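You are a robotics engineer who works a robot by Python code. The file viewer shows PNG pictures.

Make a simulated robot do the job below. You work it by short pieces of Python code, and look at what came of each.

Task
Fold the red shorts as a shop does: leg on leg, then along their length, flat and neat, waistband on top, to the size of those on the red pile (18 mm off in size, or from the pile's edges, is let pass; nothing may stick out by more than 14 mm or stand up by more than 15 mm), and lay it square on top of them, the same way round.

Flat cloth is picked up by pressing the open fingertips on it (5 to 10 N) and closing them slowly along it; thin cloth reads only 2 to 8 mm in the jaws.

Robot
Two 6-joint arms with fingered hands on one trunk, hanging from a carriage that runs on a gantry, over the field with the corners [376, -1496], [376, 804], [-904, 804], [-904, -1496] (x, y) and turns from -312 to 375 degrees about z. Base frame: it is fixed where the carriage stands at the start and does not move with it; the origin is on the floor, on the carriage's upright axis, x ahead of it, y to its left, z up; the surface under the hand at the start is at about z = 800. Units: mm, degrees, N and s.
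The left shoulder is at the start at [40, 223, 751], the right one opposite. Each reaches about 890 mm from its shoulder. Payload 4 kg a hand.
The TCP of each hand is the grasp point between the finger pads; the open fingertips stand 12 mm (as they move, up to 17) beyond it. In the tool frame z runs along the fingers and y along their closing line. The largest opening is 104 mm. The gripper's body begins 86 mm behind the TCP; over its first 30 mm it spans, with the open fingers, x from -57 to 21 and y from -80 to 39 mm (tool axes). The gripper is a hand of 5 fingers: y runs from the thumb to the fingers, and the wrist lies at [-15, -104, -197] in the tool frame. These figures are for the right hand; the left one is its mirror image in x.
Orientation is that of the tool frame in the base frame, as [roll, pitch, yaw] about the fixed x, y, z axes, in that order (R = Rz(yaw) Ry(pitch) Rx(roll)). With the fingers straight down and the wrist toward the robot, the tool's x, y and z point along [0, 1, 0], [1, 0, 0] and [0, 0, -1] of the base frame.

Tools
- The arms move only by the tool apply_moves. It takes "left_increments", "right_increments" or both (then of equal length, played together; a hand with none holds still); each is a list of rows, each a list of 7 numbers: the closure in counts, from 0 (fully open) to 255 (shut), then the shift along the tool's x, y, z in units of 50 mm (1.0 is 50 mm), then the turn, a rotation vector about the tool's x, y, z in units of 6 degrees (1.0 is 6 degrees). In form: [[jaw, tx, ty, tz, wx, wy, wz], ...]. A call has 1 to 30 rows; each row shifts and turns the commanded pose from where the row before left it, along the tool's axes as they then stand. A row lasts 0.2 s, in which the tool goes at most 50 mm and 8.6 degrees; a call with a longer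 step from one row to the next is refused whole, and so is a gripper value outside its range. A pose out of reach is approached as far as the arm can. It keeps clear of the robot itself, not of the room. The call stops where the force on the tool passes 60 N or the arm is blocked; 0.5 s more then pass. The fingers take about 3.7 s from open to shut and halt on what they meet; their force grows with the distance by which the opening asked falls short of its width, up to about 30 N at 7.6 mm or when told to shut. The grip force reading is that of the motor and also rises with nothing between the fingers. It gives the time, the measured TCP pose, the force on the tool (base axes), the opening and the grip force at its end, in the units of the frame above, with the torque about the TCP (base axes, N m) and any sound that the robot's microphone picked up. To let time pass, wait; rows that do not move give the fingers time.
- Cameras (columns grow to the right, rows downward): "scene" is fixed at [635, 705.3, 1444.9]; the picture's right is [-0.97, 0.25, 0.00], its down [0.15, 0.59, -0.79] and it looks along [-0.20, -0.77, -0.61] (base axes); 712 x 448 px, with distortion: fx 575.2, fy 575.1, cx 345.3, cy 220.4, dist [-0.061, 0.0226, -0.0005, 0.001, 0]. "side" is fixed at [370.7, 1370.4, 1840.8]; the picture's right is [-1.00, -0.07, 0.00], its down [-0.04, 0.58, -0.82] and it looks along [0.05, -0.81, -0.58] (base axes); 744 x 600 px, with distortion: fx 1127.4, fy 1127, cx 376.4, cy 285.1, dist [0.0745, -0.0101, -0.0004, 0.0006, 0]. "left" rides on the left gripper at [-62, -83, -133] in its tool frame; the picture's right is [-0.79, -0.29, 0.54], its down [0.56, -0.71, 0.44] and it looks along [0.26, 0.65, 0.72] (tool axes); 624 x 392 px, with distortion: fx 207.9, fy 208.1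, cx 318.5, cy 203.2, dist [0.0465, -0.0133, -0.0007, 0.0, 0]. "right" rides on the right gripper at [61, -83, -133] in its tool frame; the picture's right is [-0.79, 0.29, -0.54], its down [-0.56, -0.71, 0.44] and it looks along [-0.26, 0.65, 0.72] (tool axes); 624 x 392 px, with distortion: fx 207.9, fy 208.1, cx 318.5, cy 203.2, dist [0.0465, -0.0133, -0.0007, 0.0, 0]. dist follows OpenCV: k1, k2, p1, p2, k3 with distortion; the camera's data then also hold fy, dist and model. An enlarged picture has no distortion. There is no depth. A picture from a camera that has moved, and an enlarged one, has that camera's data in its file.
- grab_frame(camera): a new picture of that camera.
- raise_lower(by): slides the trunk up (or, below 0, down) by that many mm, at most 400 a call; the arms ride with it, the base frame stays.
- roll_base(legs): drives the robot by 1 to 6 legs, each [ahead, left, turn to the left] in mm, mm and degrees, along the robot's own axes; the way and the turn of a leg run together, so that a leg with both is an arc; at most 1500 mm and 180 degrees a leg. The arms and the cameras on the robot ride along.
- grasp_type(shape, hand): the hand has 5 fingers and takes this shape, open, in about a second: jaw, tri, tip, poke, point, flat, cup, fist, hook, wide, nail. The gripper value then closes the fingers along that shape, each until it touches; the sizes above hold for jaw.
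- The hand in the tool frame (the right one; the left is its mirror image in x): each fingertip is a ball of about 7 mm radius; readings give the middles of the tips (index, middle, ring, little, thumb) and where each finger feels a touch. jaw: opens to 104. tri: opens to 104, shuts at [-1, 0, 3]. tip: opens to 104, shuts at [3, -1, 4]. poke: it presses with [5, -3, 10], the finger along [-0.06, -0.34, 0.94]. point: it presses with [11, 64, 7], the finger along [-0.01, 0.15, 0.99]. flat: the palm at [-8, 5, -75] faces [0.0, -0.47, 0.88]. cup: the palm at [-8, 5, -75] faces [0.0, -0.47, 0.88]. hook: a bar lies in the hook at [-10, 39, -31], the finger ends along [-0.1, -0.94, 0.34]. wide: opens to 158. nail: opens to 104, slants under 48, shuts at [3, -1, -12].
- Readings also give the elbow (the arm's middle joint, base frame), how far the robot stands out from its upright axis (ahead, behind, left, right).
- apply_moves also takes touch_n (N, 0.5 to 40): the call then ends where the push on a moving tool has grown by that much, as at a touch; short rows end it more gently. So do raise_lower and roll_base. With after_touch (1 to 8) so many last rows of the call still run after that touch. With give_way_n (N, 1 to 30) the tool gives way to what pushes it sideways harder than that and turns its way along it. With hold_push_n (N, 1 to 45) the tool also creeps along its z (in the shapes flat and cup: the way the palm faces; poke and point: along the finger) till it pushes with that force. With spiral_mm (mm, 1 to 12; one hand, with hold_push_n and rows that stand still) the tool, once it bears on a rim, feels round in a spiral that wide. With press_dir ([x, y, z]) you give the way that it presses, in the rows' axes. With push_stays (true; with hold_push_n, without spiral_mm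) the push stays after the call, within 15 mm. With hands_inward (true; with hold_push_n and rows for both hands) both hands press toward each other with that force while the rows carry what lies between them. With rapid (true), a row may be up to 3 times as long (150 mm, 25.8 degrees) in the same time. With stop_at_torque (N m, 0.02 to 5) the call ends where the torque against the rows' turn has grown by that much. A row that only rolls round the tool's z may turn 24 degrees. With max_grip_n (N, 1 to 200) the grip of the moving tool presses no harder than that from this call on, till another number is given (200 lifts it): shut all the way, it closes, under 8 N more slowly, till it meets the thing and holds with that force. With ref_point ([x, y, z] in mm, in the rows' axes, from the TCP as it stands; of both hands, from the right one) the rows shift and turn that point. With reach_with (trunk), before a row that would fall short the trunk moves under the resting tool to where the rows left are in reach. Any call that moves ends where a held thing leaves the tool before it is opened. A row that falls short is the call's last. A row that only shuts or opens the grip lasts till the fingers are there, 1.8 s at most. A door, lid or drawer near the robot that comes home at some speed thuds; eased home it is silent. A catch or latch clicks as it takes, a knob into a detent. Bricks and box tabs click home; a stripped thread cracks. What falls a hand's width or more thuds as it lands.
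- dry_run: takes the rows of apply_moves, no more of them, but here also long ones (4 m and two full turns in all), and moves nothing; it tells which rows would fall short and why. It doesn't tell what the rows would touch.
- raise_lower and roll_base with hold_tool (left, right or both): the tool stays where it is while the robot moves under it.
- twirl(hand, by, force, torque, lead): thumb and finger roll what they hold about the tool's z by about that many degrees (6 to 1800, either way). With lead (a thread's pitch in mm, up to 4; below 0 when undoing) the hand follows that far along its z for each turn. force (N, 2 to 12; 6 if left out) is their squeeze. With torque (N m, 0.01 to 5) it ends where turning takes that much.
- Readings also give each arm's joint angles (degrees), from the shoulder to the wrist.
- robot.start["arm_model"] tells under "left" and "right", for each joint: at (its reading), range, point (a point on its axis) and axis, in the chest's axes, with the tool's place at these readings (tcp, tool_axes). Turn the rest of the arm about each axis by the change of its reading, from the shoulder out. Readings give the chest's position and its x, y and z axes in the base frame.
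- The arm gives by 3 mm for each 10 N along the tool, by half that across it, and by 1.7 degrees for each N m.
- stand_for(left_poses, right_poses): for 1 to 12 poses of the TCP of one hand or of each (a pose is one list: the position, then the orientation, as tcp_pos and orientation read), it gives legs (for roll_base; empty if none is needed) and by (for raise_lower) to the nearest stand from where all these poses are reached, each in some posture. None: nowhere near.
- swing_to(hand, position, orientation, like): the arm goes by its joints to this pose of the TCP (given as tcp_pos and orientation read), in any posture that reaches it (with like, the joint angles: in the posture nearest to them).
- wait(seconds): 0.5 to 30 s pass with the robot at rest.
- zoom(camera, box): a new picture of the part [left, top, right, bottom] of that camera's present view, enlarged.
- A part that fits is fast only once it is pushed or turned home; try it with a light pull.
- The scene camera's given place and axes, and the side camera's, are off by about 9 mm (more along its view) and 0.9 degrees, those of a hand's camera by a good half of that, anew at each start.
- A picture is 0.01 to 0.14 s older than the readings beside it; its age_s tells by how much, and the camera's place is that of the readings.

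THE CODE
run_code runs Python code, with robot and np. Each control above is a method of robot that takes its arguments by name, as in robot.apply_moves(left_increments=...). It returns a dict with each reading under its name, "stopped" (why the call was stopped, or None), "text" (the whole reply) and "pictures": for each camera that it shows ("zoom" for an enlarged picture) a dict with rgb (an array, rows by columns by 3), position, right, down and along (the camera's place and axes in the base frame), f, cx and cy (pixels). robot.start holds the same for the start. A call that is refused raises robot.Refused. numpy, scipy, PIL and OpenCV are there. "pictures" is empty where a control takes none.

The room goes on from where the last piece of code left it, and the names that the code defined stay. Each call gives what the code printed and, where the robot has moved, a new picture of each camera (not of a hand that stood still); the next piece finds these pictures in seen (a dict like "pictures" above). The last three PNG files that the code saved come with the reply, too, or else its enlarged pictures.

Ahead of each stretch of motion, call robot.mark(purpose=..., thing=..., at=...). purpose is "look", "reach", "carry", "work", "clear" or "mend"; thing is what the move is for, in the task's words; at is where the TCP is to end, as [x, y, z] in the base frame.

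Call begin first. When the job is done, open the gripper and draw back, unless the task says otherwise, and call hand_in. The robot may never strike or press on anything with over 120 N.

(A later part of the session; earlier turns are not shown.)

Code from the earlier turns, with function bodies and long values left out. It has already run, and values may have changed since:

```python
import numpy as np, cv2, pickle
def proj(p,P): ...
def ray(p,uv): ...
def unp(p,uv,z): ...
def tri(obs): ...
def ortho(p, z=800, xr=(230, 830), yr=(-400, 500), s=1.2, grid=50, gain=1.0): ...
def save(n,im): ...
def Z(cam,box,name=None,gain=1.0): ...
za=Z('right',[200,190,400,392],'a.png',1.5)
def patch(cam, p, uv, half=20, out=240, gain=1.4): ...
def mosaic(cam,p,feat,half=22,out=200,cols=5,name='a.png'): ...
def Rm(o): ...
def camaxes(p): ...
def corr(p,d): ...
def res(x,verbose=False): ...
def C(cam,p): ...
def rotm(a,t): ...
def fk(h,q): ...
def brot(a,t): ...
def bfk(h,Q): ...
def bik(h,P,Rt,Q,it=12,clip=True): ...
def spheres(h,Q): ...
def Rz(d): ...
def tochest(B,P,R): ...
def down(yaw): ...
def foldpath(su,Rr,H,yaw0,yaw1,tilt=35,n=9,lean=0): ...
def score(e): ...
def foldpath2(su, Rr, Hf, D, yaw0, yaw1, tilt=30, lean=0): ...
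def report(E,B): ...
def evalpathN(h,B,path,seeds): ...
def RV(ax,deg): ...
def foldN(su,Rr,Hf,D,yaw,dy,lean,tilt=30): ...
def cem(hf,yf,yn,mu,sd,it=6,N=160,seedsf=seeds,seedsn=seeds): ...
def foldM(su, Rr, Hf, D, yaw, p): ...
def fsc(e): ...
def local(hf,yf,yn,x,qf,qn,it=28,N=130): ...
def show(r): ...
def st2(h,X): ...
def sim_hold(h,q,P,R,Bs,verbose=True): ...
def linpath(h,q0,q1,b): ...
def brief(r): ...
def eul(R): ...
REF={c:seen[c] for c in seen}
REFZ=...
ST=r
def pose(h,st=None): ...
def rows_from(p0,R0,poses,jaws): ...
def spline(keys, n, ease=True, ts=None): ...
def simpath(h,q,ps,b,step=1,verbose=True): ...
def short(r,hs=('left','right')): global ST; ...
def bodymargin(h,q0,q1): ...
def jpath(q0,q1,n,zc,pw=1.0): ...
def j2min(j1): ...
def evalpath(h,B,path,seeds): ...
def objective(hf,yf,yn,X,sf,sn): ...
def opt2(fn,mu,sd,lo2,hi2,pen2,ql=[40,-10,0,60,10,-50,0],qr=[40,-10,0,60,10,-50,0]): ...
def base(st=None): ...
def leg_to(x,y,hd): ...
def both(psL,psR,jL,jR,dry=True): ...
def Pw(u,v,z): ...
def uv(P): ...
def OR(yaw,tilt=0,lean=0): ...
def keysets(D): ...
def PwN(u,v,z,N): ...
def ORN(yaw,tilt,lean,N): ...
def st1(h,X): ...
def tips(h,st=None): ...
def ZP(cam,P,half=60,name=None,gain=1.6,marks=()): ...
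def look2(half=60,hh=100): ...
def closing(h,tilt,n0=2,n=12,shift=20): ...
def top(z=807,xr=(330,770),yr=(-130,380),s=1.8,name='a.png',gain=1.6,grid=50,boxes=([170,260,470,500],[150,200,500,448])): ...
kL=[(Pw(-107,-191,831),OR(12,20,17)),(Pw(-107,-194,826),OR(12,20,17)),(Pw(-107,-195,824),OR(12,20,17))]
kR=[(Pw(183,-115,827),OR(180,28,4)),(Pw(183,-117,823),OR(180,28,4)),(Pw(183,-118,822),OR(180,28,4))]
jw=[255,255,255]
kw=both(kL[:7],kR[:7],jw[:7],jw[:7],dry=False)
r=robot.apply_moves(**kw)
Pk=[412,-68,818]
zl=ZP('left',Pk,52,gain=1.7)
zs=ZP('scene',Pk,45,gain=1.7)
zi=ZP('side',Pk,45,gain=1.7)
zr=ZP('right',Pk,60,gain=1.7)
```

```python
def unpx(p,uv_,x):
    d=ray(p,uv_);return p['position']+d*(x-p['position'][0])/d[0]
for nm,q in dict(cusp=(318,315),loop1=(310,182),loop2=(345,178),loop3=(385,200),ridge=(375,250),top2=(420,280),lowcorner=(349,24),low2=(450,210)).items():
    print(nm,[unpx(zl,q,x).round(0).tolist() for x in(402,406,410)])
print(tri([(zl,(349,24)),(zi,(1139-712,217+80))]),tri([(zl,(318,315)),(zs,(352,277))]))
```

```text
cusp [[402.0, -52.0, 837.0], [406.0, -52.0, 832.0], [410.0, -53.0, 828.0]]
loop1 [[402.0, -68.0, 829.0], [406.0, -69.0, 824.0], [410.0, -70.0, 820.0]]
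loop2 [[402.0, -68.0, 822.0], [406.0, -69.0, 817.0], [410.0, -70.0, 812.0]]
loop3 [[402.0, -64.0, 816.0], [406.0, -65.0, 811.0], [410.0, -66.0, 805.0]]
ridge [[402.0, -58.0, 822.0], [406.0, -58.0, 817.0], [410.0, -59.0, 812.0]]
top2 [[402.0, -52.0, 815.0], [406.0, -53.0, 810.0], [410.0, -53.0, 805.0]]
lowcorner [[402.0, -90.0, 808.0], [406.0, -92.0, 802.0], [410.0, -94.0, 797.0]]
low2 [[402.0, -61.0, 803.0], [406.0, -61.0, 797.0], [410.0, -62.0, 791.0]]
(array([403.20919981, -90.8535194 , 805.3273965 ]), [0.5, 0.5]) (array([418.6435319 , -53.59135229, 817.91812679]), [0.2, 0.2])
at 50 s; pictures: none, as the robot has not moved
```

```python
th=np.array(ST['left_fingertips'][4])
def at_tip(Pt,R,loc): return (np.array(Pt,float)-R@loc,R)
keys=[pose('left'),at_tip([414,-49,822],OR(12,9,15),th),at_tip([413,-62,820.5],OR(12,3,13),th),at_tip([410,-80,820],OR(12,1,12),th),at_tip([407,-96,822],OR(12,0,12),th),at_tip([406,-101,845],OR(12,0,12),th),at_tip([406,-98,890],OR(12,0,12),th)]
n=16;ts=[0,.15,.33,.52,.7,.83,1]
psL=spline(keys,n,ts=ts,ease=False)
psR=spline([pose('right'),(Pw(183,-140,832),OR(180,28,4)),(Pw(178,-150,855),OR(178,26,4)),(Pw(150,-155,900),OR(170,20,4))],n,ts=[0,.3,.55,1])
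simpath('left',ST['left_joint angles'],psL,base(),3);simpath('right',ST['right_joint angles'],psR,base(),4)
print([round((P+R@np.array(ST['left_fingertips'][0]))[2]-7,1) for P,R in psL])
kw=both(psL,psR,[200]*n,[200]*n)
robot.mark(purpose='clear',thing='red shorts',at=psL[-1][0].round(0).tolist())
r=robot.apply_moves(**kw);short(r)
zl=ZP('left',Pk,70,gain=1.7);zs=ZP('scene',Pk,45,gain=1.7);zi=ZP('side',Pk,45,gain=1.7)
save('a.png',zl['im']);save('b.png',np.hstack([zs['im'][:440],zi['im'][80:520]]));_=top(name='c.png',yr=(-160,200),s=2.2,z=812)
```

```text
left [418. -66. 825.] [ -16.   -5.    0.   95. -154.   81.   44.] err [0.] sv [0.46] wall 324.0 low 943.0 body 145.0
left [418. -74. 824.] [ -12.   -3.    0.   88. -147.   87.   47.] err [0.] sv [0.47] wall 322.0 low 931.0 body 156.0
left [416. -91. 824.] [ -12.   -4.    0.   87. -146.   89.   48.] err [0.] sv [0.48] wall 323.0 low 925.0 body 153.0
left [ 412. -109.  825.] [ -14.   -5.    0.   88. -147.   89.   48.] err [0.] sv [0.47] wall 326.0 low 924.0 body 147.0
left [ 410. -119.  846.] [ -16.   -6.    0.   94. -148.   92.   50.] err [0.] sv [0.47] wall 328.0 low 943.0 body 141.0
left [ 410. -117.  894.] [ -16.   -7.    0.  103. -148.  100.   55.] err [0.] sv [0.44] wall 328.0 low 991.0 body 137.0
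right [705.  20. 826.] [ 11.  -3.   0.  68.  62. -41. -83.] err [0.] sv [0.24] wall 18.0 low 884.0 body 175.0
right [705.   9. 831.] [  9.  -2.   0.  71.  61. -42. -81.] err [0.] sv [0.25] wall 18.0 low 889.0 body 175.0
right [700.  -3. 858.] [  4.  -4.   0.  82.  50. -45. -68.] err [0.] sv [0.3] wall 28.0 low 921.0 body 163.0
right [684.  -8. 886.] [  0. -10.   0.  92.  34. -48. -55.] err [0.] sv [0.37] wall 48.0 low 957.0 body 138.0
right [673.  -9. 900.] [ -1. -13.   0.  96.  27. -50. -50.] err [0.] sv [0.4] wall 59.0 low 975.0 body 122.0
[np.float64(809.3), np.float64(809.3), np.float64(810.2), np.float64(811.1), np.float64(811.9), np.float64(812.3), np.float64(812.6), np.float64(812.8), np.float64(813.2), np.float64(814.0), np.float64(815.3), np.float64(821.2), np.float64(834.7), np.float64(848.7), np.float64(865.0), np.float64(883.6)]
max step 18.7 4.7
["right hand would fall short: row 15, 16 (row 15: the arm would meet the robot's body; short by 3.0 mm and 0.0 degrees; another posture of the arm reaches the last pose; with reach_with the robot looks for a place from which the rows are in reach)"]
t 53.3 stopped None chest [261.9, -312.0, 1431.2] [259.9, -311.8, 46.3]
left [410.2, -118.4, 875.9] [177.9, -12.0, 14.2] F [0.0, 0.7, -0.4] w 20.0 g 0.0 q [-16.7, -6.9, 0.0, 100.1, -148.2, 96.9, 52.8]
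right [677.1, -8.7, 894.5] [159.0, 0.6, 172.3] F [-0.1, 0.0, 0.1] w 22.6 g 0.2 q [-0.6, -11.6, 0.0, 94.1, 30.1, -49.7, -52.1]
["right hand out of reach, approached as far as the arm can: row 15 (row 15: the arm would meet the robot's body; short by 3.0 mm and 0.0 degrees)", "left joints allow a turn about the tool's z of: [20.0, -70.0]", "right joints allow a turn about the tool's z of: [0.0, -130.0]"]
at 53 s; pictures: scene, right, left, side, a.png, b.png, c.png
```

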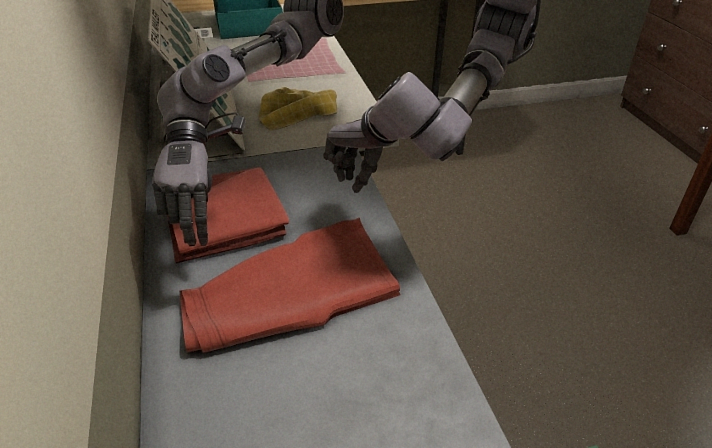

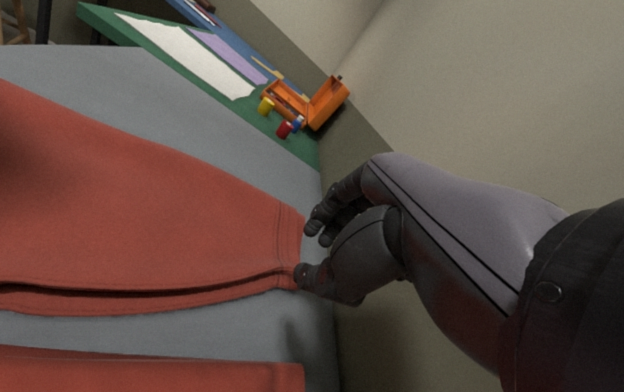

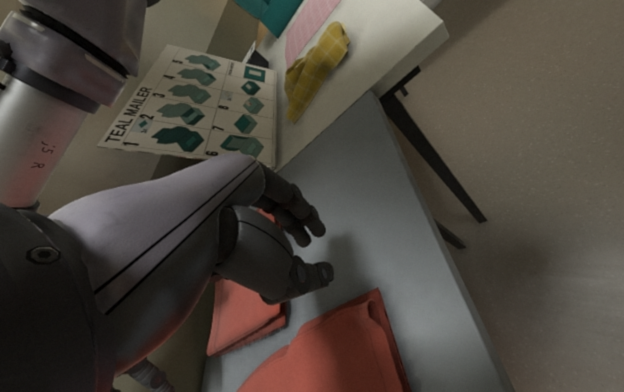

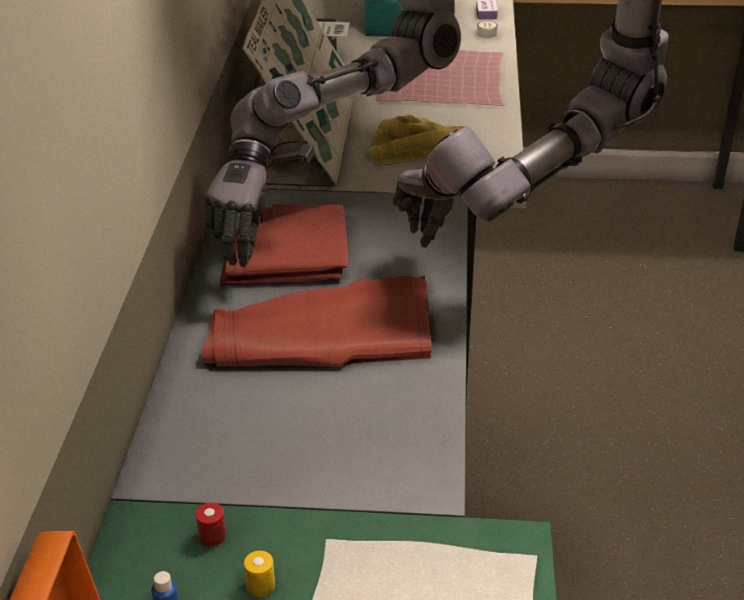

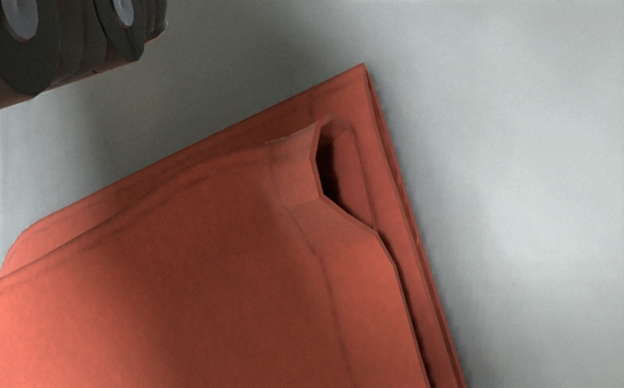

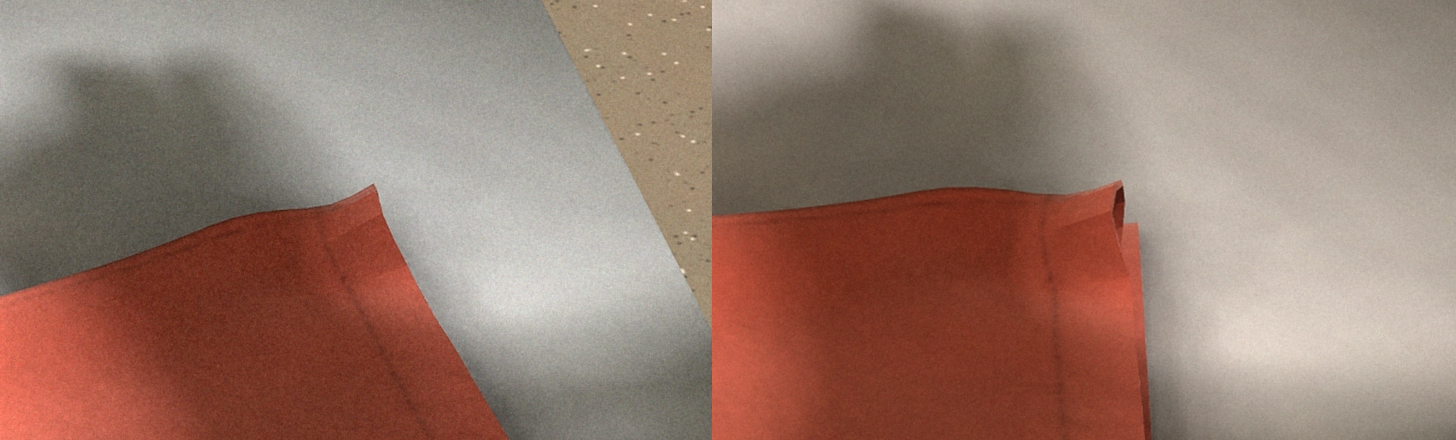

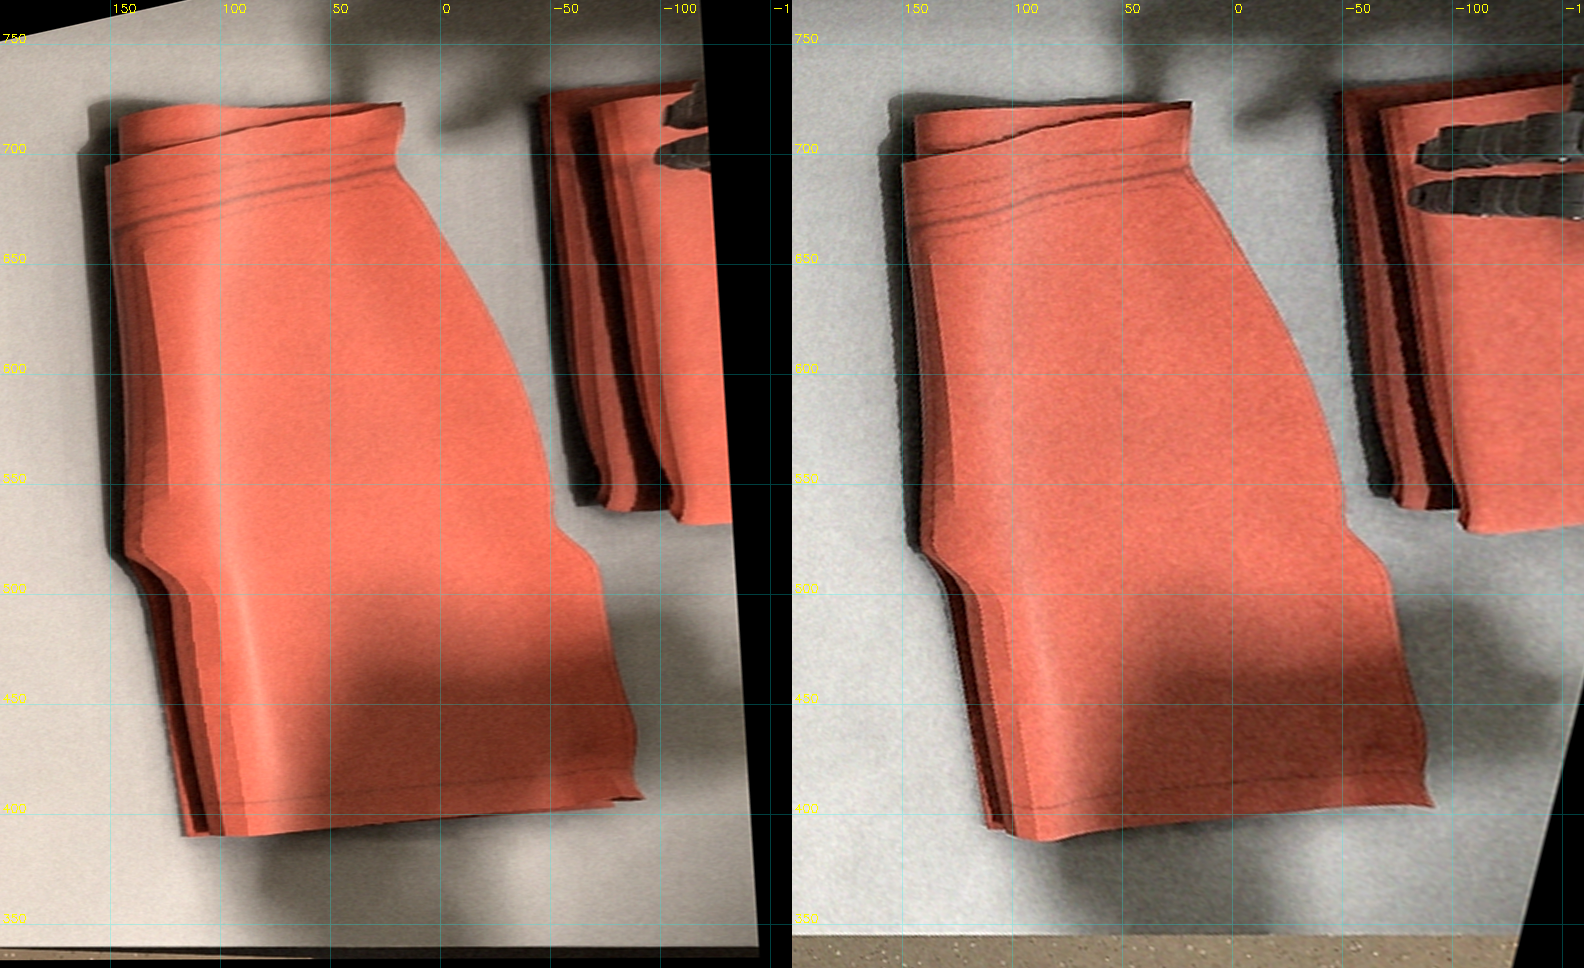

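```python
z_a=ZP('side',[450,110,812],62,gain=1.6);z_b=ZP('scene',[450,110,812],60,gain=1.6);save('a.png',np.hstack([z_a['im'][80:520],z_b['im'][:440]]))
z_c=ZP('side',[660,110,812],62,gain=1.6);z_d=ZP('scene',[660,110,812],60,gain=1.6);save('b.png',np.hstack([z_c['im'][80:520],z_d['im'][:440]]))
z_e=ZP('right',[620,40,812],150,gain=1.8);z_f=ZP('right',[700,80,812],60,gain=1.8);save('c.png',np.hstack([z_e['im'],z_f['im']]))
print(tri([(zl,(331,116)),(zi,(1122-712,180+80)),(zs,(374,184))]))
```

```text
(array([405.35129605, -82.39604283, 818.7977155 ]), [1.2, 0.9, 0.4])
at 53 s; pictures: a.png, b.png, c.png
```

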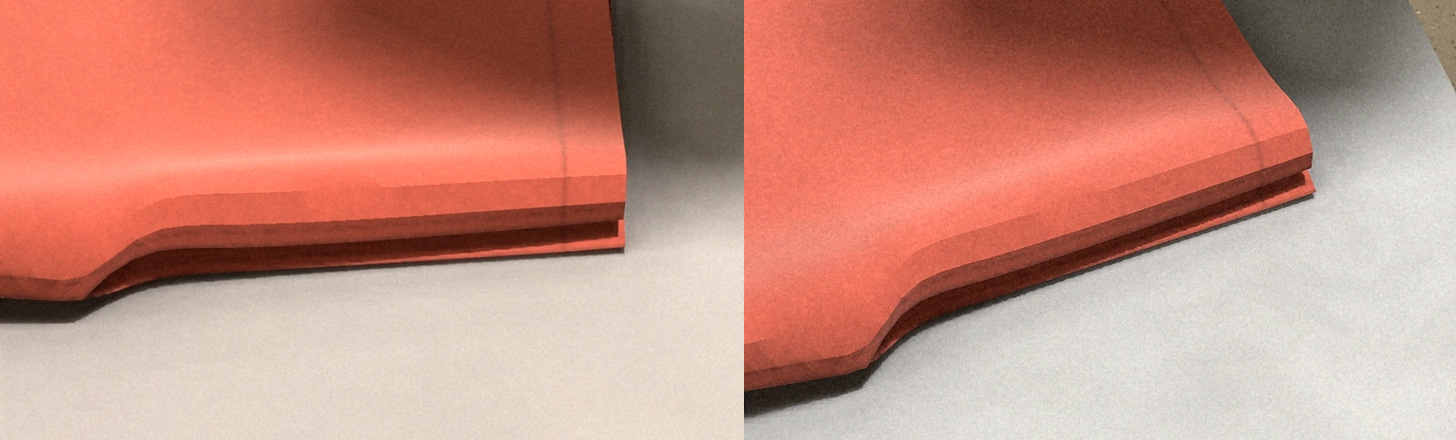

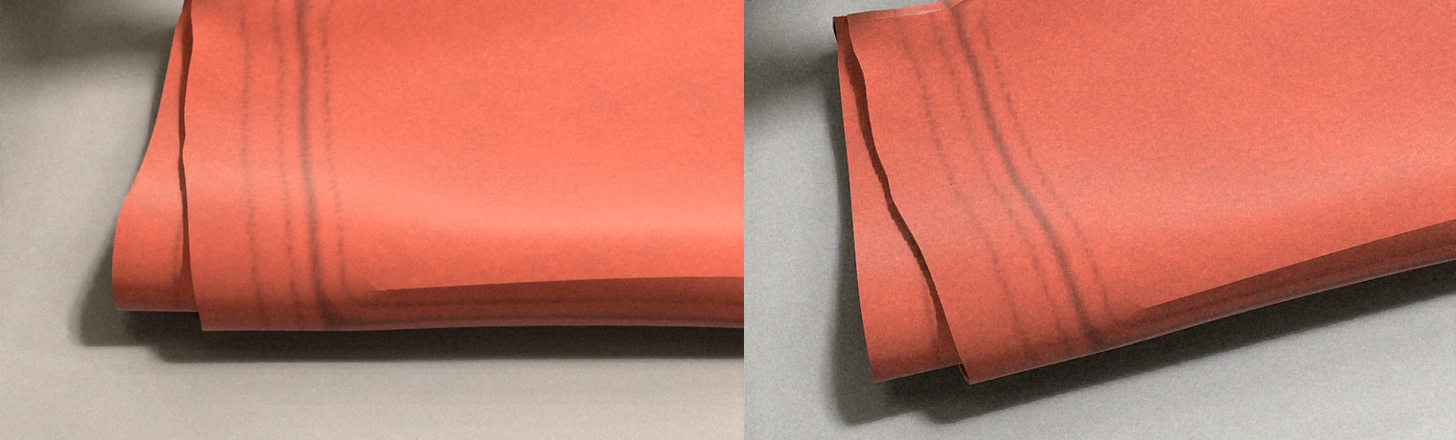

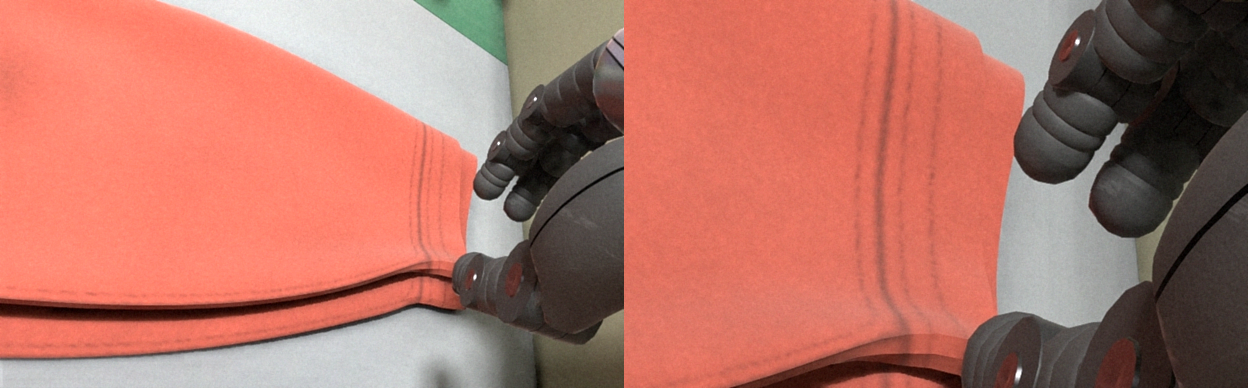

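```python
print(REF['right']['position'],seen['left']['position'],seen['right']['position'])
a=ortho(C('right',REF['right']),z=820,xr=(490,790),yr=(-330,-30),s=2.2,gain=1.6,grid=20)
b=ortho(C('right',za),z=820,xr=(490,790),yr=(-330,-30),s=2.2,gain=1.3,grid=20)
c=ortho(C('scene',REFZ['scene']),z=820,xr=(490,790),yr=(-330,-30),s=2.2,gain=1.4,grid=20)
save('a.png',np.hstack([a,b,c]))
zz=ZP('left',[630,-200,820],90,'b.png',gain=1.8)
```

```text
[ 538.     9.3 1513.4] [304.8 -55.7 989. ] [ 599.5 -124.1  988.2]
at 53 s; pictures: a.png, b.png
```

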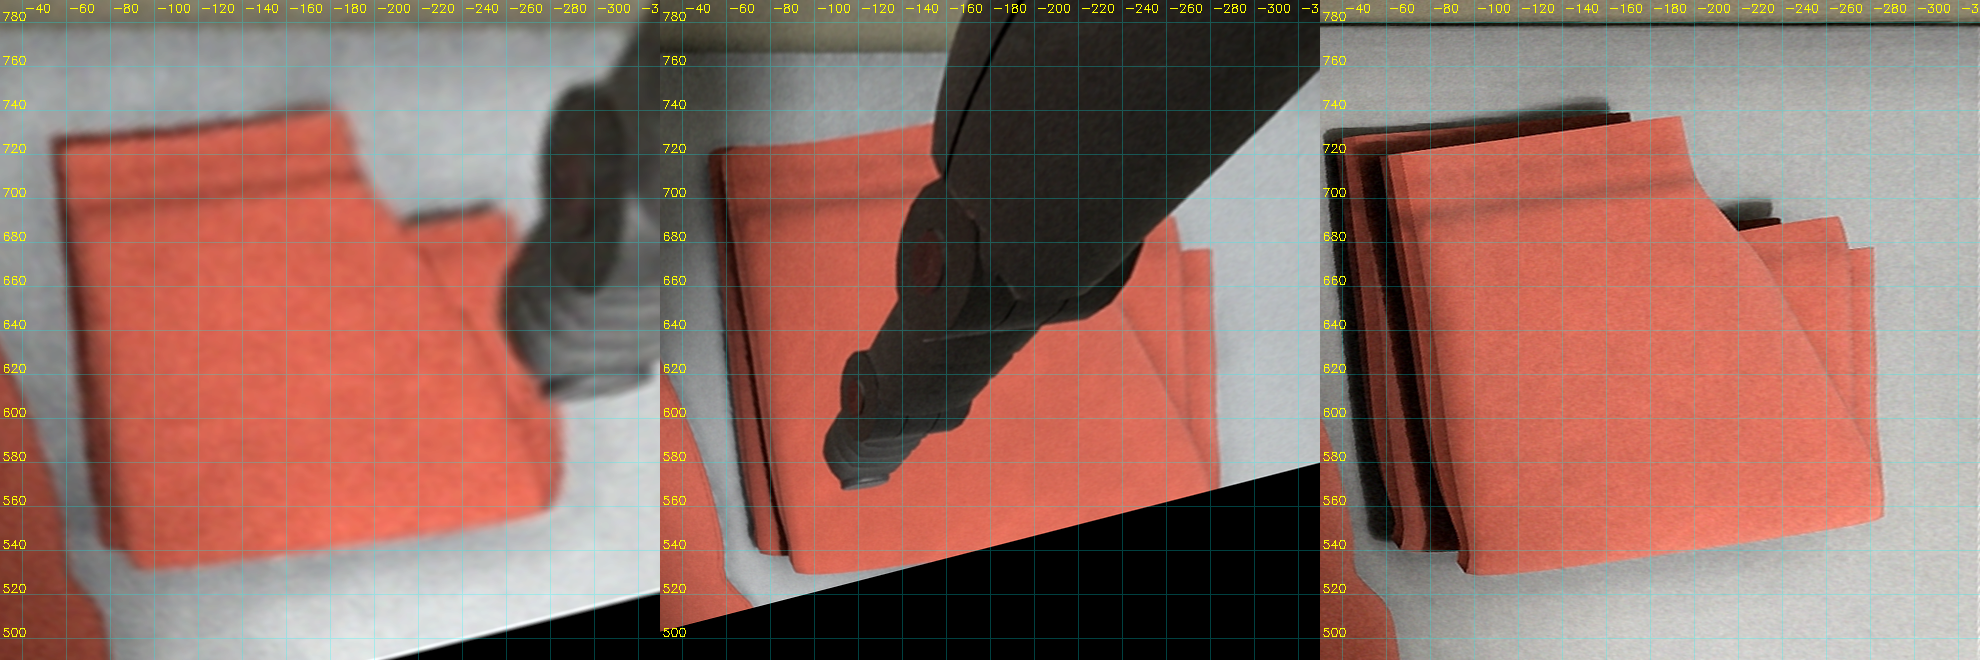

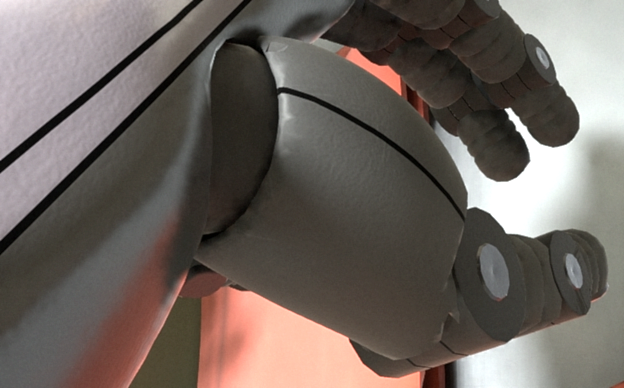

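```python
AP=7.6;UP=Rz(AP)[:,0];VP=Rz(AP)[:,1];OP=np.array([530,-88,828.])
def Pp(u,v,h): return OP+UP*u+VP*v+np.array([0,0,h])
def HO(h,ang,tilt,lean,toe):
    sg=1 if h=='left' else -1
    return Rz(ang)@RV([0,-1,0],tilt)@RV([-sg,0,0],lean)@RV([0,0,-sg],toe)@down(90)
def st2(h,X):
    # local frame: x along the shorts, hands at y=+-75; X: base(4), shift, rise, lean0, toe0, lean1, toe1
    sg=1 if h=='left' else -1;N=len(X);out=[];z0=0*X[:,0]
    sh,dz,l0,t0,l1,t1=X[:,4:10].T
    for (x_,z_,ti,f) in((0+z0,815+z0,0,0),(0+z0,930-dz/2,3,.5),(188-sh,1030-dz,20,1),(150-sh,953-dz,28,1),(80-sh,915-dz,35,1),(14-sh,848-dz,40,1)):
        out.append((np.stack([x_,z0+sg*75,z_],1),HO(h,0,ti+z0,l0+(l1-l0)*f,t0+(t1-t0)*f)))
    return out
lo2=np.array([-900,-.01,900,-.01,-50,0,0,0,5,0]);hi2=np.array([-200,.01,1450,.01,188,.01,20,10,28,14.])
for dzmax in(.01,150):
    hi2[5]=dzmax
    x2=opt2(st2,[-670,0,1320,0,100,dzmax/2,8,4,20,8],[60,.01,60,.01,40,dzmax/3,4,3,4,3],lo2,hi2,np.array([0]*6+[.002,.002,.0003,.0005]))
```

```text
0.82 [-696.   -0. 1337.    0.   61.    0.    9.    5.   22.    7.] 25.0 {'lim': (7.09, 7.14), 'j2': (2.84, 2.86), 'sv': (0.12, 0.12), 'wall': (614.95, 614.95), 'body': (157.07, 157.05), 'tab': (30.5, 30.67), 'jump': (36.24, 36.37), 'err': (0.0, 0.0)}
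[[ 46. -14.   0.  26.  -7. -35.   9.  46. -14.   0.  26.  -7. -35.   9.]
 [ 38. -15.   0.  62.   1. -59.   4.  38. -15.   0.  62.   1. -59.   4.]
 [ 61. -10.   0.  31.  21. -34.  -9.  61. -10.   0.  31.  21. -34.  -9.]
 [ 45. -10.   0.  46.  28. -27. -21.  45. -10.   0.  46.  28. -27. -21.]
 [ 26. -11.   0.  68.  34. -25. -31.  26. -11.   0.  68.  34. -25. -31.]
 [ 14.  -9.   0.  73.  60. -20. -58.  14.  -9.   0.  73.  60. -20. -58.]]
0.83 [-696.   -0. 1334.    0.   66.   22.    9.    5.   21.    7.] 25.0 {'lim': (7.13, 7.2), 'j2': (2.85, 2.88), 'sv': (0.12, 0.12), 'wall': (620.25, 620.25), 'body': (160.47, 160.47), 'tab': (9.19, 9.37), 'jump': (33.19, 33.27), 'err': (0.0, 0.0)}
[[ 45. -14.   0.  28.  -7. -36.   9.  46. -14.   0.  28.  -7. -36.   9.]
 [ 38. -15.   0.  61.   1. -57.   3.  38. -15.   0.  61.   1. -57.   3.]
 [ 60. -10.   0.  31.  21. -32. -10.  60. -10.   0.  31.  21. -32. -10.]
 [ 44. -10.   0.  44.  30. -24. -23.  44. -10.   0.  44.  30. -24. -23.]
 [ 26. -11.   0.  66.  37. -23. -35.  26. -11.   0.  66.  37. -23. -35.]
 [ 14.  -8.   0.  70.  68. -19. -66.  14.  -8.   0.  70.  68. -19. -66.]]
at 53 s; pictures: none, as the robot has not moved
```

```python
AF=4.4
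KL=Pw(2,-29,0);KR=Pw(8,-178,0);mid=(KL+KR)/2;print(KL,KR)
B2=np.r_[(mid-Rz(AF)[:,0]*675)[:2],1331,AF];print(B2)
B2h=B2+[0,0,100,0]
RL0=HO('left',AF,0,9,5)[0];RR0=HO('right',AF,0,9,5)[0]
qpl=sim_hold('left',[40,-14,0,50,0,-45,0],KL+[0,0,945],RL0,[B2h]);qpr=sim_hold('right',[40,-14,0,50,0,-45,0],KR+[0,0,945],RR0,[B2h])
sim_hold('left',qpl,KL+[0,0,812],RL0,[B2])
qL=np.array(ST['left_joint angles']);qR=np.array(ST['right_joint angles']);linpath('left',qL,qpl,B2h)
Q=qL+(qpl-qL)*np.linspace(0,1,11)[:,None];Sl,rr=spheres('left',Q)
for nm,q in(('right as now',qR),('right at pre',qpr)):
    Sr,_=spheres('right',q[None]);print(nm,(np.linalg.norm(Sl[:,:,None]-Sr[0][None,None],axis=-1)-rr[:,None]-rr).min((1,2)).round(0))
print((Q[:,1]-j2min(Q[:,0])).round(1))
```

```text
[520.06132434 111.592764     0.        ] [531.5172073  -37.08730442   0.        ]
[-147.22134193  -14.5326142  1331.            4.4       ]
left [-147.  -15. 1431.    4.] [ 36. -16.   0.  51.  -8. -50.   6.] err [0.] sv [0.3] wall 207.0 low 1049.0 body 164.0
right [-147.  -15. 1431.    4.] [ 36. -16.   0.  51.  -8. -50.   6.] err [0.] sv [0.3] wall 192.0 low 1049.0 body 164.0
left [-147.  -15. 1331.    4.] [ 38. -15.   0.  42.  -7. -42.   7.] err [0.] sv [0.24] wall 207.0 low 916.0 body 170.0
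left dev [  0.  69. 116. 142. 147. 133. 103.  58.   0.] wall [610. 545. 436. 346. 277. 232. 209. 199. 207.] low [ 867.  922.  974.  981.  993. 1010. 1020.  966.  931.]
[[92.0, 31.0, 876.0], [215.0, -7.0, 929.0], [327.0, -2.0, 1001.0], [420.0, 43.0, 1062.0], [489.0, 109.0, 1089.0], [534.0, 166.0, 1073.0], [553.0, 191.0, 1027.0], [548.0, 170.0, 976.0], [520.0, 112.0, 945.0]]
right as now [126.  44.  39.  69. 138. 154. 159. 154. 152. 156. 147.]
right at pre [162. 109.  68.  27.   6.  56. 102.  89.  63.  41.  24.]
[ 4.3  3.4  2.6  1.7  0.8 -0.2 -0.6 -0.9 -0.5  0.2  1.1]
at 53 s; pictures: none, as the robot has not moved
```

```python
robot.mark(purpose='reach',thing='red shorts, cross-fold line at crotch level',at=[520,112,815])
r=robot.roll_base(legs=[leg_to(B2[0],B2[1],B2[3])]);short(r)
Rpre=HO('left',AF,0,15,6)[0];Ppre=KL+[-8,18,955]
qpl=sim_hold('left',[40,-14,0,50,0,-45,0],Ppre,Rpre,[base()])
r=robot.swing_to(hand='left',position=Ppre.tolist(),orientation=eul(Rpre),like=qpl.round(1).tolist());short(r)
```

```text
t 56.5 stopped None chest [-141.1, -17.3, 1431.2] [-138.4, -15.9, 4.3]
left [98.5, 27.9, 875.7] [177.9, -11.9, -27.7] F [0.2, 0.8, -0.3] w 20.0 g 0.1 q [-16.7, -6.8, 0.0, 100.0, -148.2, 96.9, 52.8]
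right [370.7, -68.6, 894.2] [159.0, 0.5, 130.0] F [0.0, 0.3, 0.1] w 22.6 g 0.2 q [-0.6, -11.7, 0.0, 94.1, 29.8, -49.4, -51.8]
left [-141.  -17. 1431.    4.] [ 32. -12.   0.  61.   4. -55.   1.] err [0.] sv [0.37] wall 215.0 low 1053.0 body 171.0
t 60.2 stopped None chest [-141.4, -16.9, 1431.2] [-138.6, -15.5, 4.3]
left [513.0, 130.2, 954.9] [178.1, 14.7, 88.1] F [0.0, 0.4, -0.3] w 20.0 g 0.0 q [32.2, -12.1, 0.0, 61.3, 3.8, -55.1, 0.9]
right [370.4, -68.5, 894.2] [159.0, 0.5, 130.0] F [-0.2, 0.2, -0.2] w 22.6 g 0.0 q [-0.6, -11.7, 0.0, 94.1, 29.8, -49.4, -51.8]
at 60 s; pictures: scene, right, left, side
```

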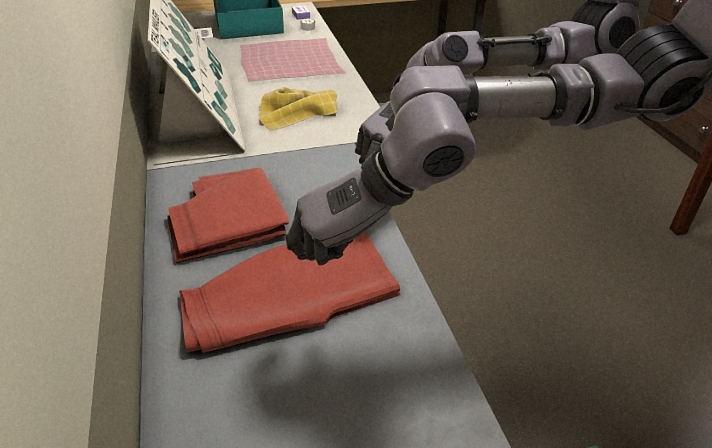

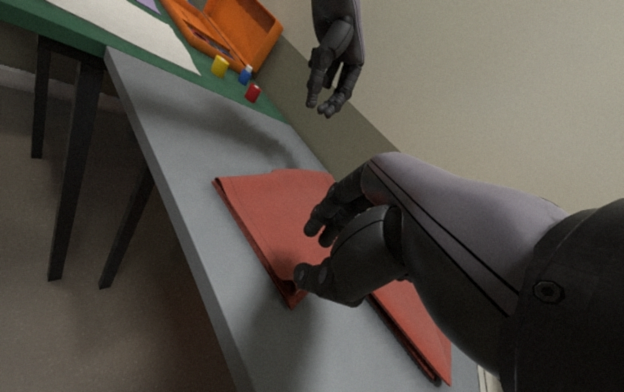

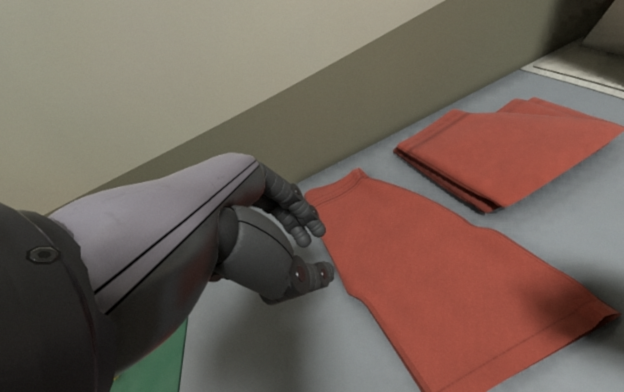

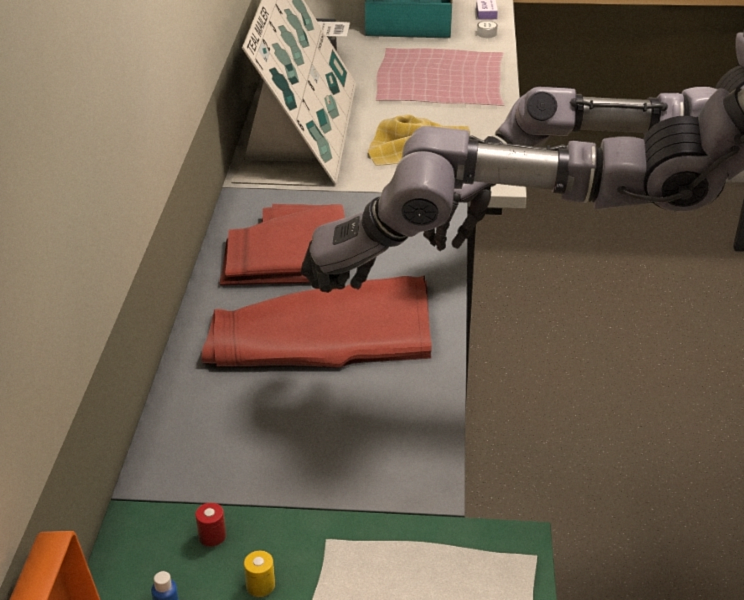

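```python
ZL1=ZP('left',[630,-170,820],130,'a.png',gain=1.4)
ZL2=ZP('left',[560,40,812],170,'b.png',gain=1.4)
save('c.png',np.hstack([ortho(ZL1,z=826,xr=(490,790),yr=(-330,-30),s=2.2,gain=1.3,grid=20),ortho(C('left',seen['left']),z=812,xr=(370,750),yr=(-110,190),s=300*2.2/380,gain=1.3,grid=20)[:660]]))
print(ZL1['position'])
```

```text
[ 422.18786055  102.82296767 1101.06581053]
at 60 s; pictures: a.png, b.png, c.png
```

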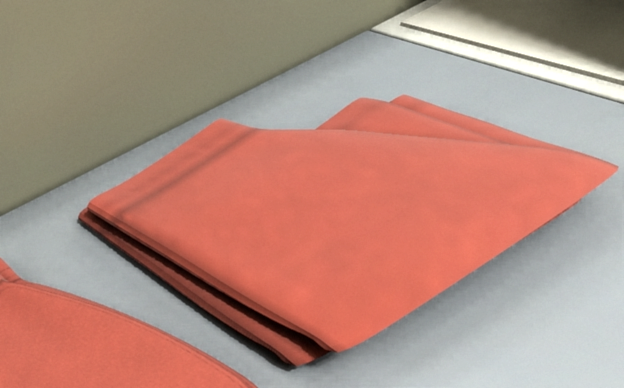

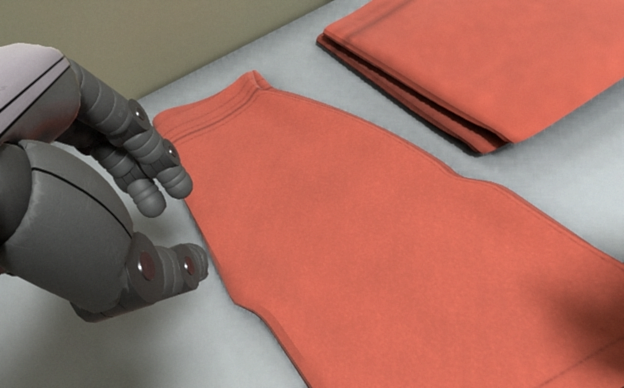

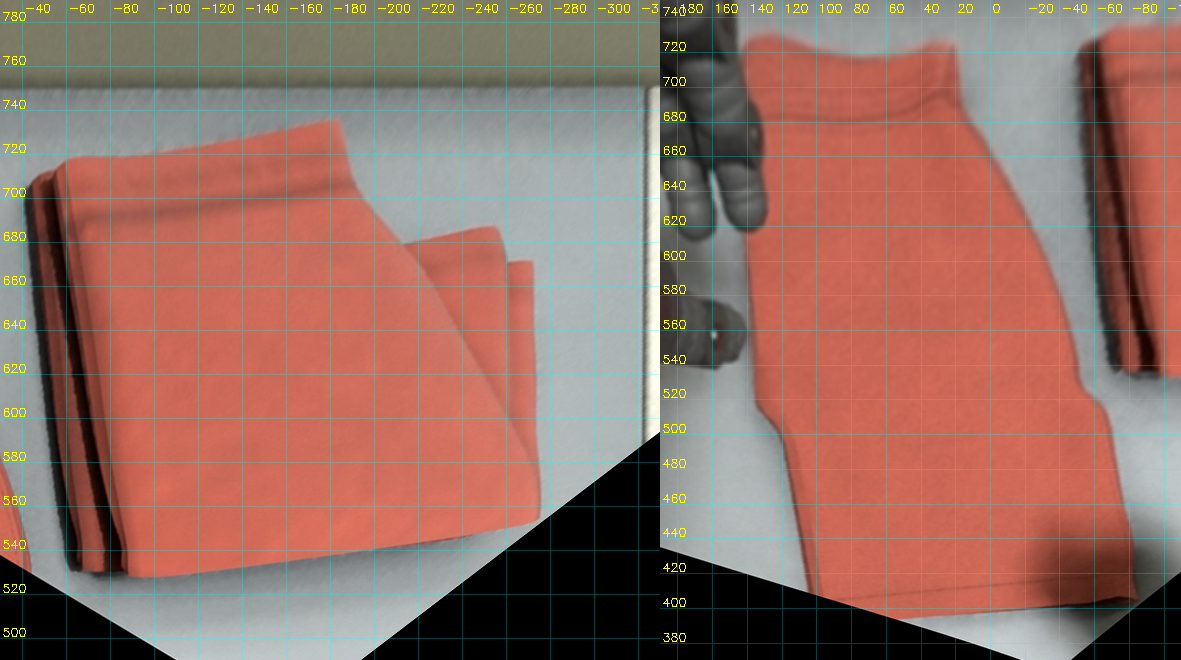

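```python
KL=Pw(2,-33.5,0);KR=Pw(8,-177,0);print(KL,KR)
RL0=HO('left',AF,0,10,5)[0];RR0=HO('right',AF,0,10,5)[0]
n=12
psL=spline([pose('left'),(KL+[0,0,935],RL0)],n)
psR=spline([pose('right'),(np.array([450,-66,915.]),HO('right',AF,8,14,20)[0]),(KR+[0,0,935],RR0)],n)
_,Sl,rr=simpath('left',ST['left_joint angles'],psL,base(),4);_,Sr,_=simpath('right',ST['right_joint angles'],psR,base(),2)
print('gap',(np.linalg.norm(Sl[:,:,None]-Sr[:,None],axis=-1)-rr[:,None]-rr).min((1,2)).round(0))
jw=np.maximum(118,200-14*np.arange(1,n+1))
kw=both(psL,psR,jw,jw)
# and on down, as the arms will stand at the table
_=both(psL+[(KL+[0,0,910],RL0)],psR+[(KR+[0,0,910],RR0)],list(jw)+[118],list(jw)+[118])
```

```text
[520.22622103 107.09578623   0.        ] [531.48056359 -36.08797603   0.        ]
left [513. 129. 954.] [ 32. -12.   0.  61.   3. -55.   1.] err [0.] sv [0.37] wall 214.0 low 1052.0 body 171.0
left [516. 121. 947.] [ 33. -14.   0.  58.  -0. -53.   2.] err [0.] sv [0.35] wall 212.0 low 1047.0 body 167.0
left [519. 112. 939.] [ 34. -15.   0.  54.  -4. -50.   5.] err [0.] sv [0.32] wall 209.0 low 1041.0 body 164.0
left [520. 107. 935.] [ 35. -16.   0.  51.  -6. -49.   6.] err [0.] sv [0.3] wall 207.0 low 1038.0 body 163.0
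right [379. -68. 896.] [  1. -12.   0.  93.  28. -50. -49.] err [0.] sv [0.39] wall 357.0 low 971.0 body 129.0
right [404. -68. 903.] [  6. -12.   0.  89.  23. -50. -40.] err [0.] sv [0.4] wall 329.0 low 982.0 body 133.0
right [436. -67. 911.] [ 12. -12.   0.  83.  18. -51. -29.] err [0.] sv [0.41] wall 293.0 low 995.0 body 141.0
right [470. -63. 920.] [ 19. -13.   0.  75.  11. -51. -18.] err [0.] sv [0.42] wall 257.0 low 1010.0 body 147.0
right [501. -52. 928.] [ 26. -15.   0.  64.   2. -50.  -7.] err [0.] sv [0.39] wall 224.0 low 1025.0 body 152.0
right [524. -40. 933.] [ 33. -16.   0.  54.  -5. -49.   3.] err [0.] sv [0.32] wall 200.0 low 1035.0 body 159.0
right [531. -36. 935.] [ 35. -16.   0.  50.  -7. -48.   6.] err [0.] sv [0.29] wall 192.0 low 1038.0 body 162.0
gap [176. 171. 166. 161. 147. 130. 109.  86.  66.  48.  34.  25.]
max step 17.7 4.0
["right hand would fall short: row 2, 3, 4, 5, 6, 7, 8, 9, 10, 11, 12 (row 2: the arm would meet the robot's body; short by 7.0 mm and 2.0 degrees; another posture of the arm reaches the last pose; with reach_with the robot looks for a place from which the rows are in reach)"]
max step 25.0 4.0
["right hand would fall short: row 2, 3, 4, 5, 6, 7, 8, 9, 10, 11, 12 (row 2: the arm would meet the robot's body; short by 7.0 mm and 2.0 degrees; another posture of the arm reaches the last pose; with reach_with the robot looks for a place from which the rows are in reach)"]
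at 60 s; pictures: scene, side
```

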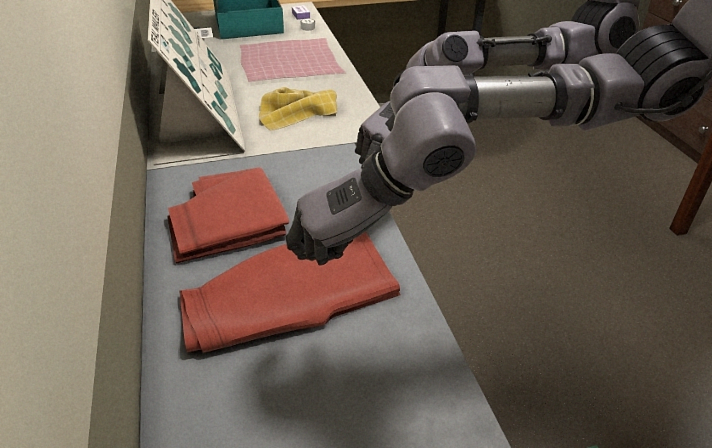

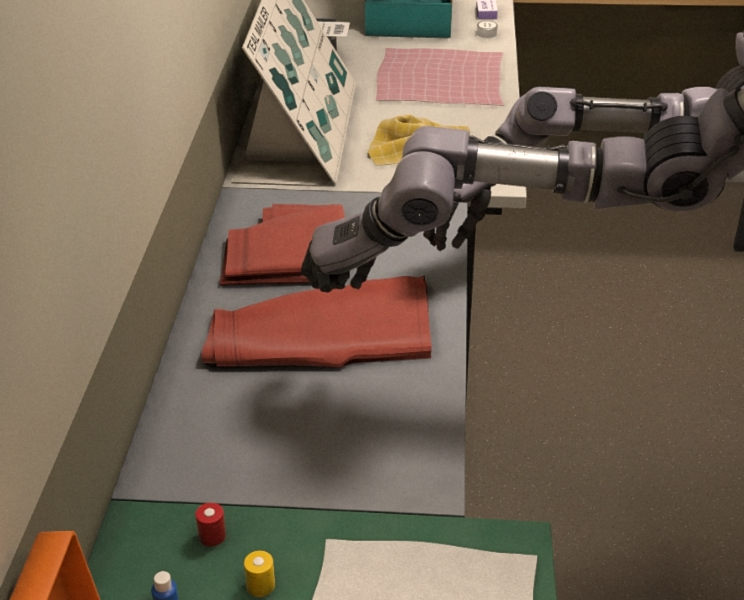

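```python
RL0=HO('left',AF,0,12,5)[0];RR0=HO('right',AF,0,12,5)[0];ZH=922
psL=spline([pose('left'),(KL+[0,0,ZH],RL0)],n)
psR=spline([pose('right'),(np.array([450,-72,905.]),HO('right',AF,8,19,21)[0]),(KR+[0,0,ZH],RR0)],n)
_,Sl,rr=simpath('left',ST['left_joint angles'],psL,base(),6);_,Sr,_=simpath('right',ST['right_joint angles'],psR,base(),2)
print('gap',(np.linalg.norm(Sl[:,:,None]-Sr[:,None],axis=-1)-rr[:,None]-rr).min((1,2)).round(0))
kw=both(psL,psR,jw,jw)
_=both(psL+[(KL+[0,0,900],RL0)],psR+[(KR+[0,0,900],RR0)],list(jw)+[118],list(jw)+[118])
```

```text
left [513. 129. 953.] [ 32. -12.   0.  61.   4. -55.   1.] err [0.] sv [0.36] wall 214.0 low 1052.0 body 171.0
left [517. 116. 935.] [ 34. -14.   0.  54.  -0. -50.   3.] err [0.] sv [0.32] wall 210.0 low 1035.0 body 168.0
left [520. 107. 922.] [ 35. -15.   0.  49.  -3. -46.   5.] err [0.] sv [0.28] wall 207.0 low 1024.0 body 167.0
right [379. -69. 895.] [  1. -11.   0.  93.  29. -50. -49.] err [0.] sv [0.39] wall 357.0 low 969.0 body 131.0
right [405. -71. 898.] [  6. -10.   0.  88.  28. -50. -41.] err [0.] sv [0.39] wall 328.0 low 974.0 body 142.0
right [438. -72. 903.] [ 13.  -9.   0.  81.  27. -51. -31.] err [0.] sv [0.38] wall 291.0 low 981.0 body 155.0
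right [472. -69. 909.] [ 19. -10.   0.  72.  19. -50. -20.] err [0.] sv [0.39] wall 255.0 low 994.0 body 160.0
right [502. -56. 915.] [ 27. -13.   0.  62.   8. -48.  -9.] err [0.] sv [0.37] wall 223.0 low 1009.0 body 160.0
right [524. -41. 920.] [ 33. -15.   0.  52.  -1. -46.   2.] err [0.] sv [0.3] wall 199.0 low 1020.0 body 164.0
right [531. -36. 922.] [ 36. -15.   0.  47.  -4. -45.   5.] err [0.] sv [0.27] wall 192.0 low 1024.0 body 166.0
gap [178. 175. 173. 171. 170. 157. 134. 110.  86.  66.  50.  39.]
max step 17.4 4.2
['every row is in reach']
max step 22.0 4.2
['every row is in reach']
at 60 s; pictures: scene, side
```

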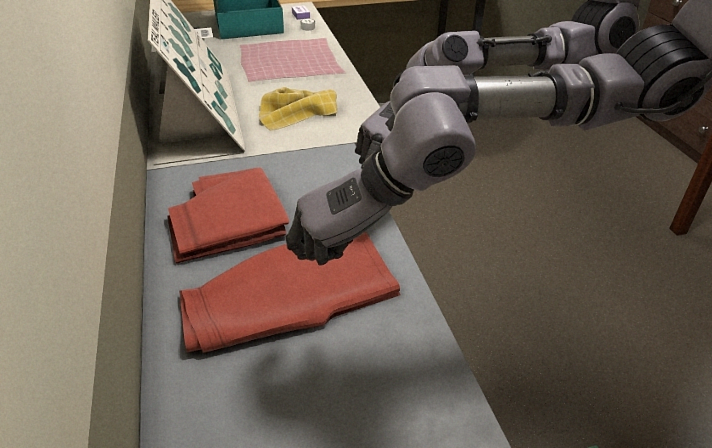

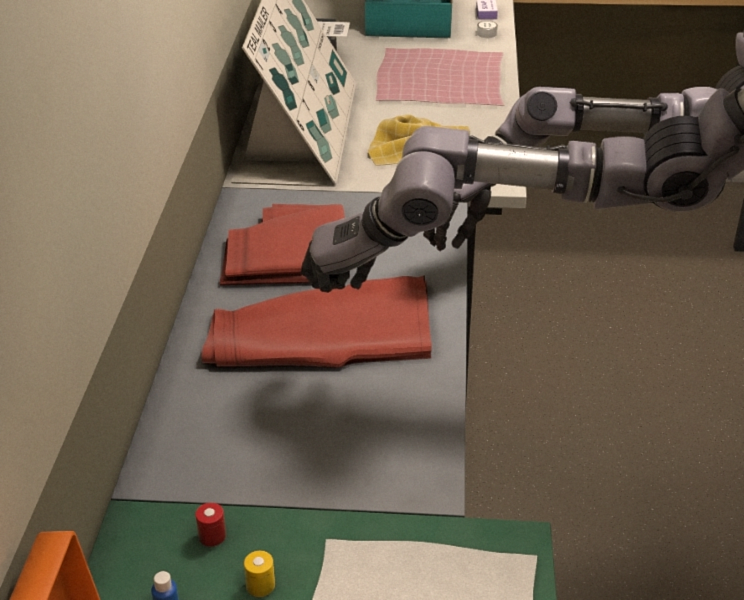

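```python
r=robot.apply_moves(**kw);short(r)
r=robot.raise_lower(by=-87);short(r);print(tips('left').round(1),tips('right').round(1))
def look3(P,half=110):
    a=ZP('side',P,half,gain=1.5);b=ZP('scene',P,half,gain=1.5);save('a.png',np.hstack([a['im'][75:524],b['im'][:449]]))
    pl,pr=pose('left')[0],pose('right')[0]
    a=ZP('left',pl,130,gain=1.7);b=ZP('right',pr,130,gain=1.7);save('b.png',np.hstack([a['im'],b['im']]))
look3([530,40,820])
```

```text
t 63.2 stopped None chest [-141.3, -16.9, 1431.2] [-138.7, -15.5, 4.3]
left [519.7, 106.7, 922.8] [179.3, 12.5, 89.3] F [0.0, 0.7, 0.1] w 55.4 g 0.0 q [35.3, -14.5, 0.0, 48.9, -2.4, -46.6, 4.9]
right [531.4, -35.8, 921.9] [179.0, -11.9, 99.5] F [0.1, 0.0, 0.2] w 54.8 g 0.0 q [35.8, -15.3, 0.0, 47.3, -3.7, -45.4, 5.2]
["left joints allow a turn about the tool's z of: [40.0, -20.0]", "right joints allow a turn about the tool's z of: [10.0, -40.0]"]
t 64.8 stopped None chest [-141.2, -16.9, 1344.3] [-138.6, -15.5, 4.3]
left [519.9, 106.5, 836.1] [179.3, 12.5, 89.3] F [-0.4, 0.6, -0.4] w 55.4 g 0.1 q [35.3, -14.5, 0.0, 48.9, -2.4, -46.6, 4.9]
right [531.9, -35.8, 835.8] [179.0, -11.9, 99.5] F [0.2, 0.0, 0.0] w 54.8 g 0.1 q [35.8, -15.3, 0.0, 47.4, -3.7, -45.5, 5.2]
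[[555.6  96.5 834.3]
 [554.6 115.  830.1]
 [512.  144.  884.1]
 [510.1 160.9 886.8]
 [483.9 106.4 833.3]] [[565.  -21.1 833.5]
 [568.2 -38.9 831.2]
 [529.9 -73.2 884.7]
 [529.5 -90.3 887.4]
 [496.7 -41.1 832.6]]
at 65 s; pictures: scene, right, left, side, a.png, b.png
```

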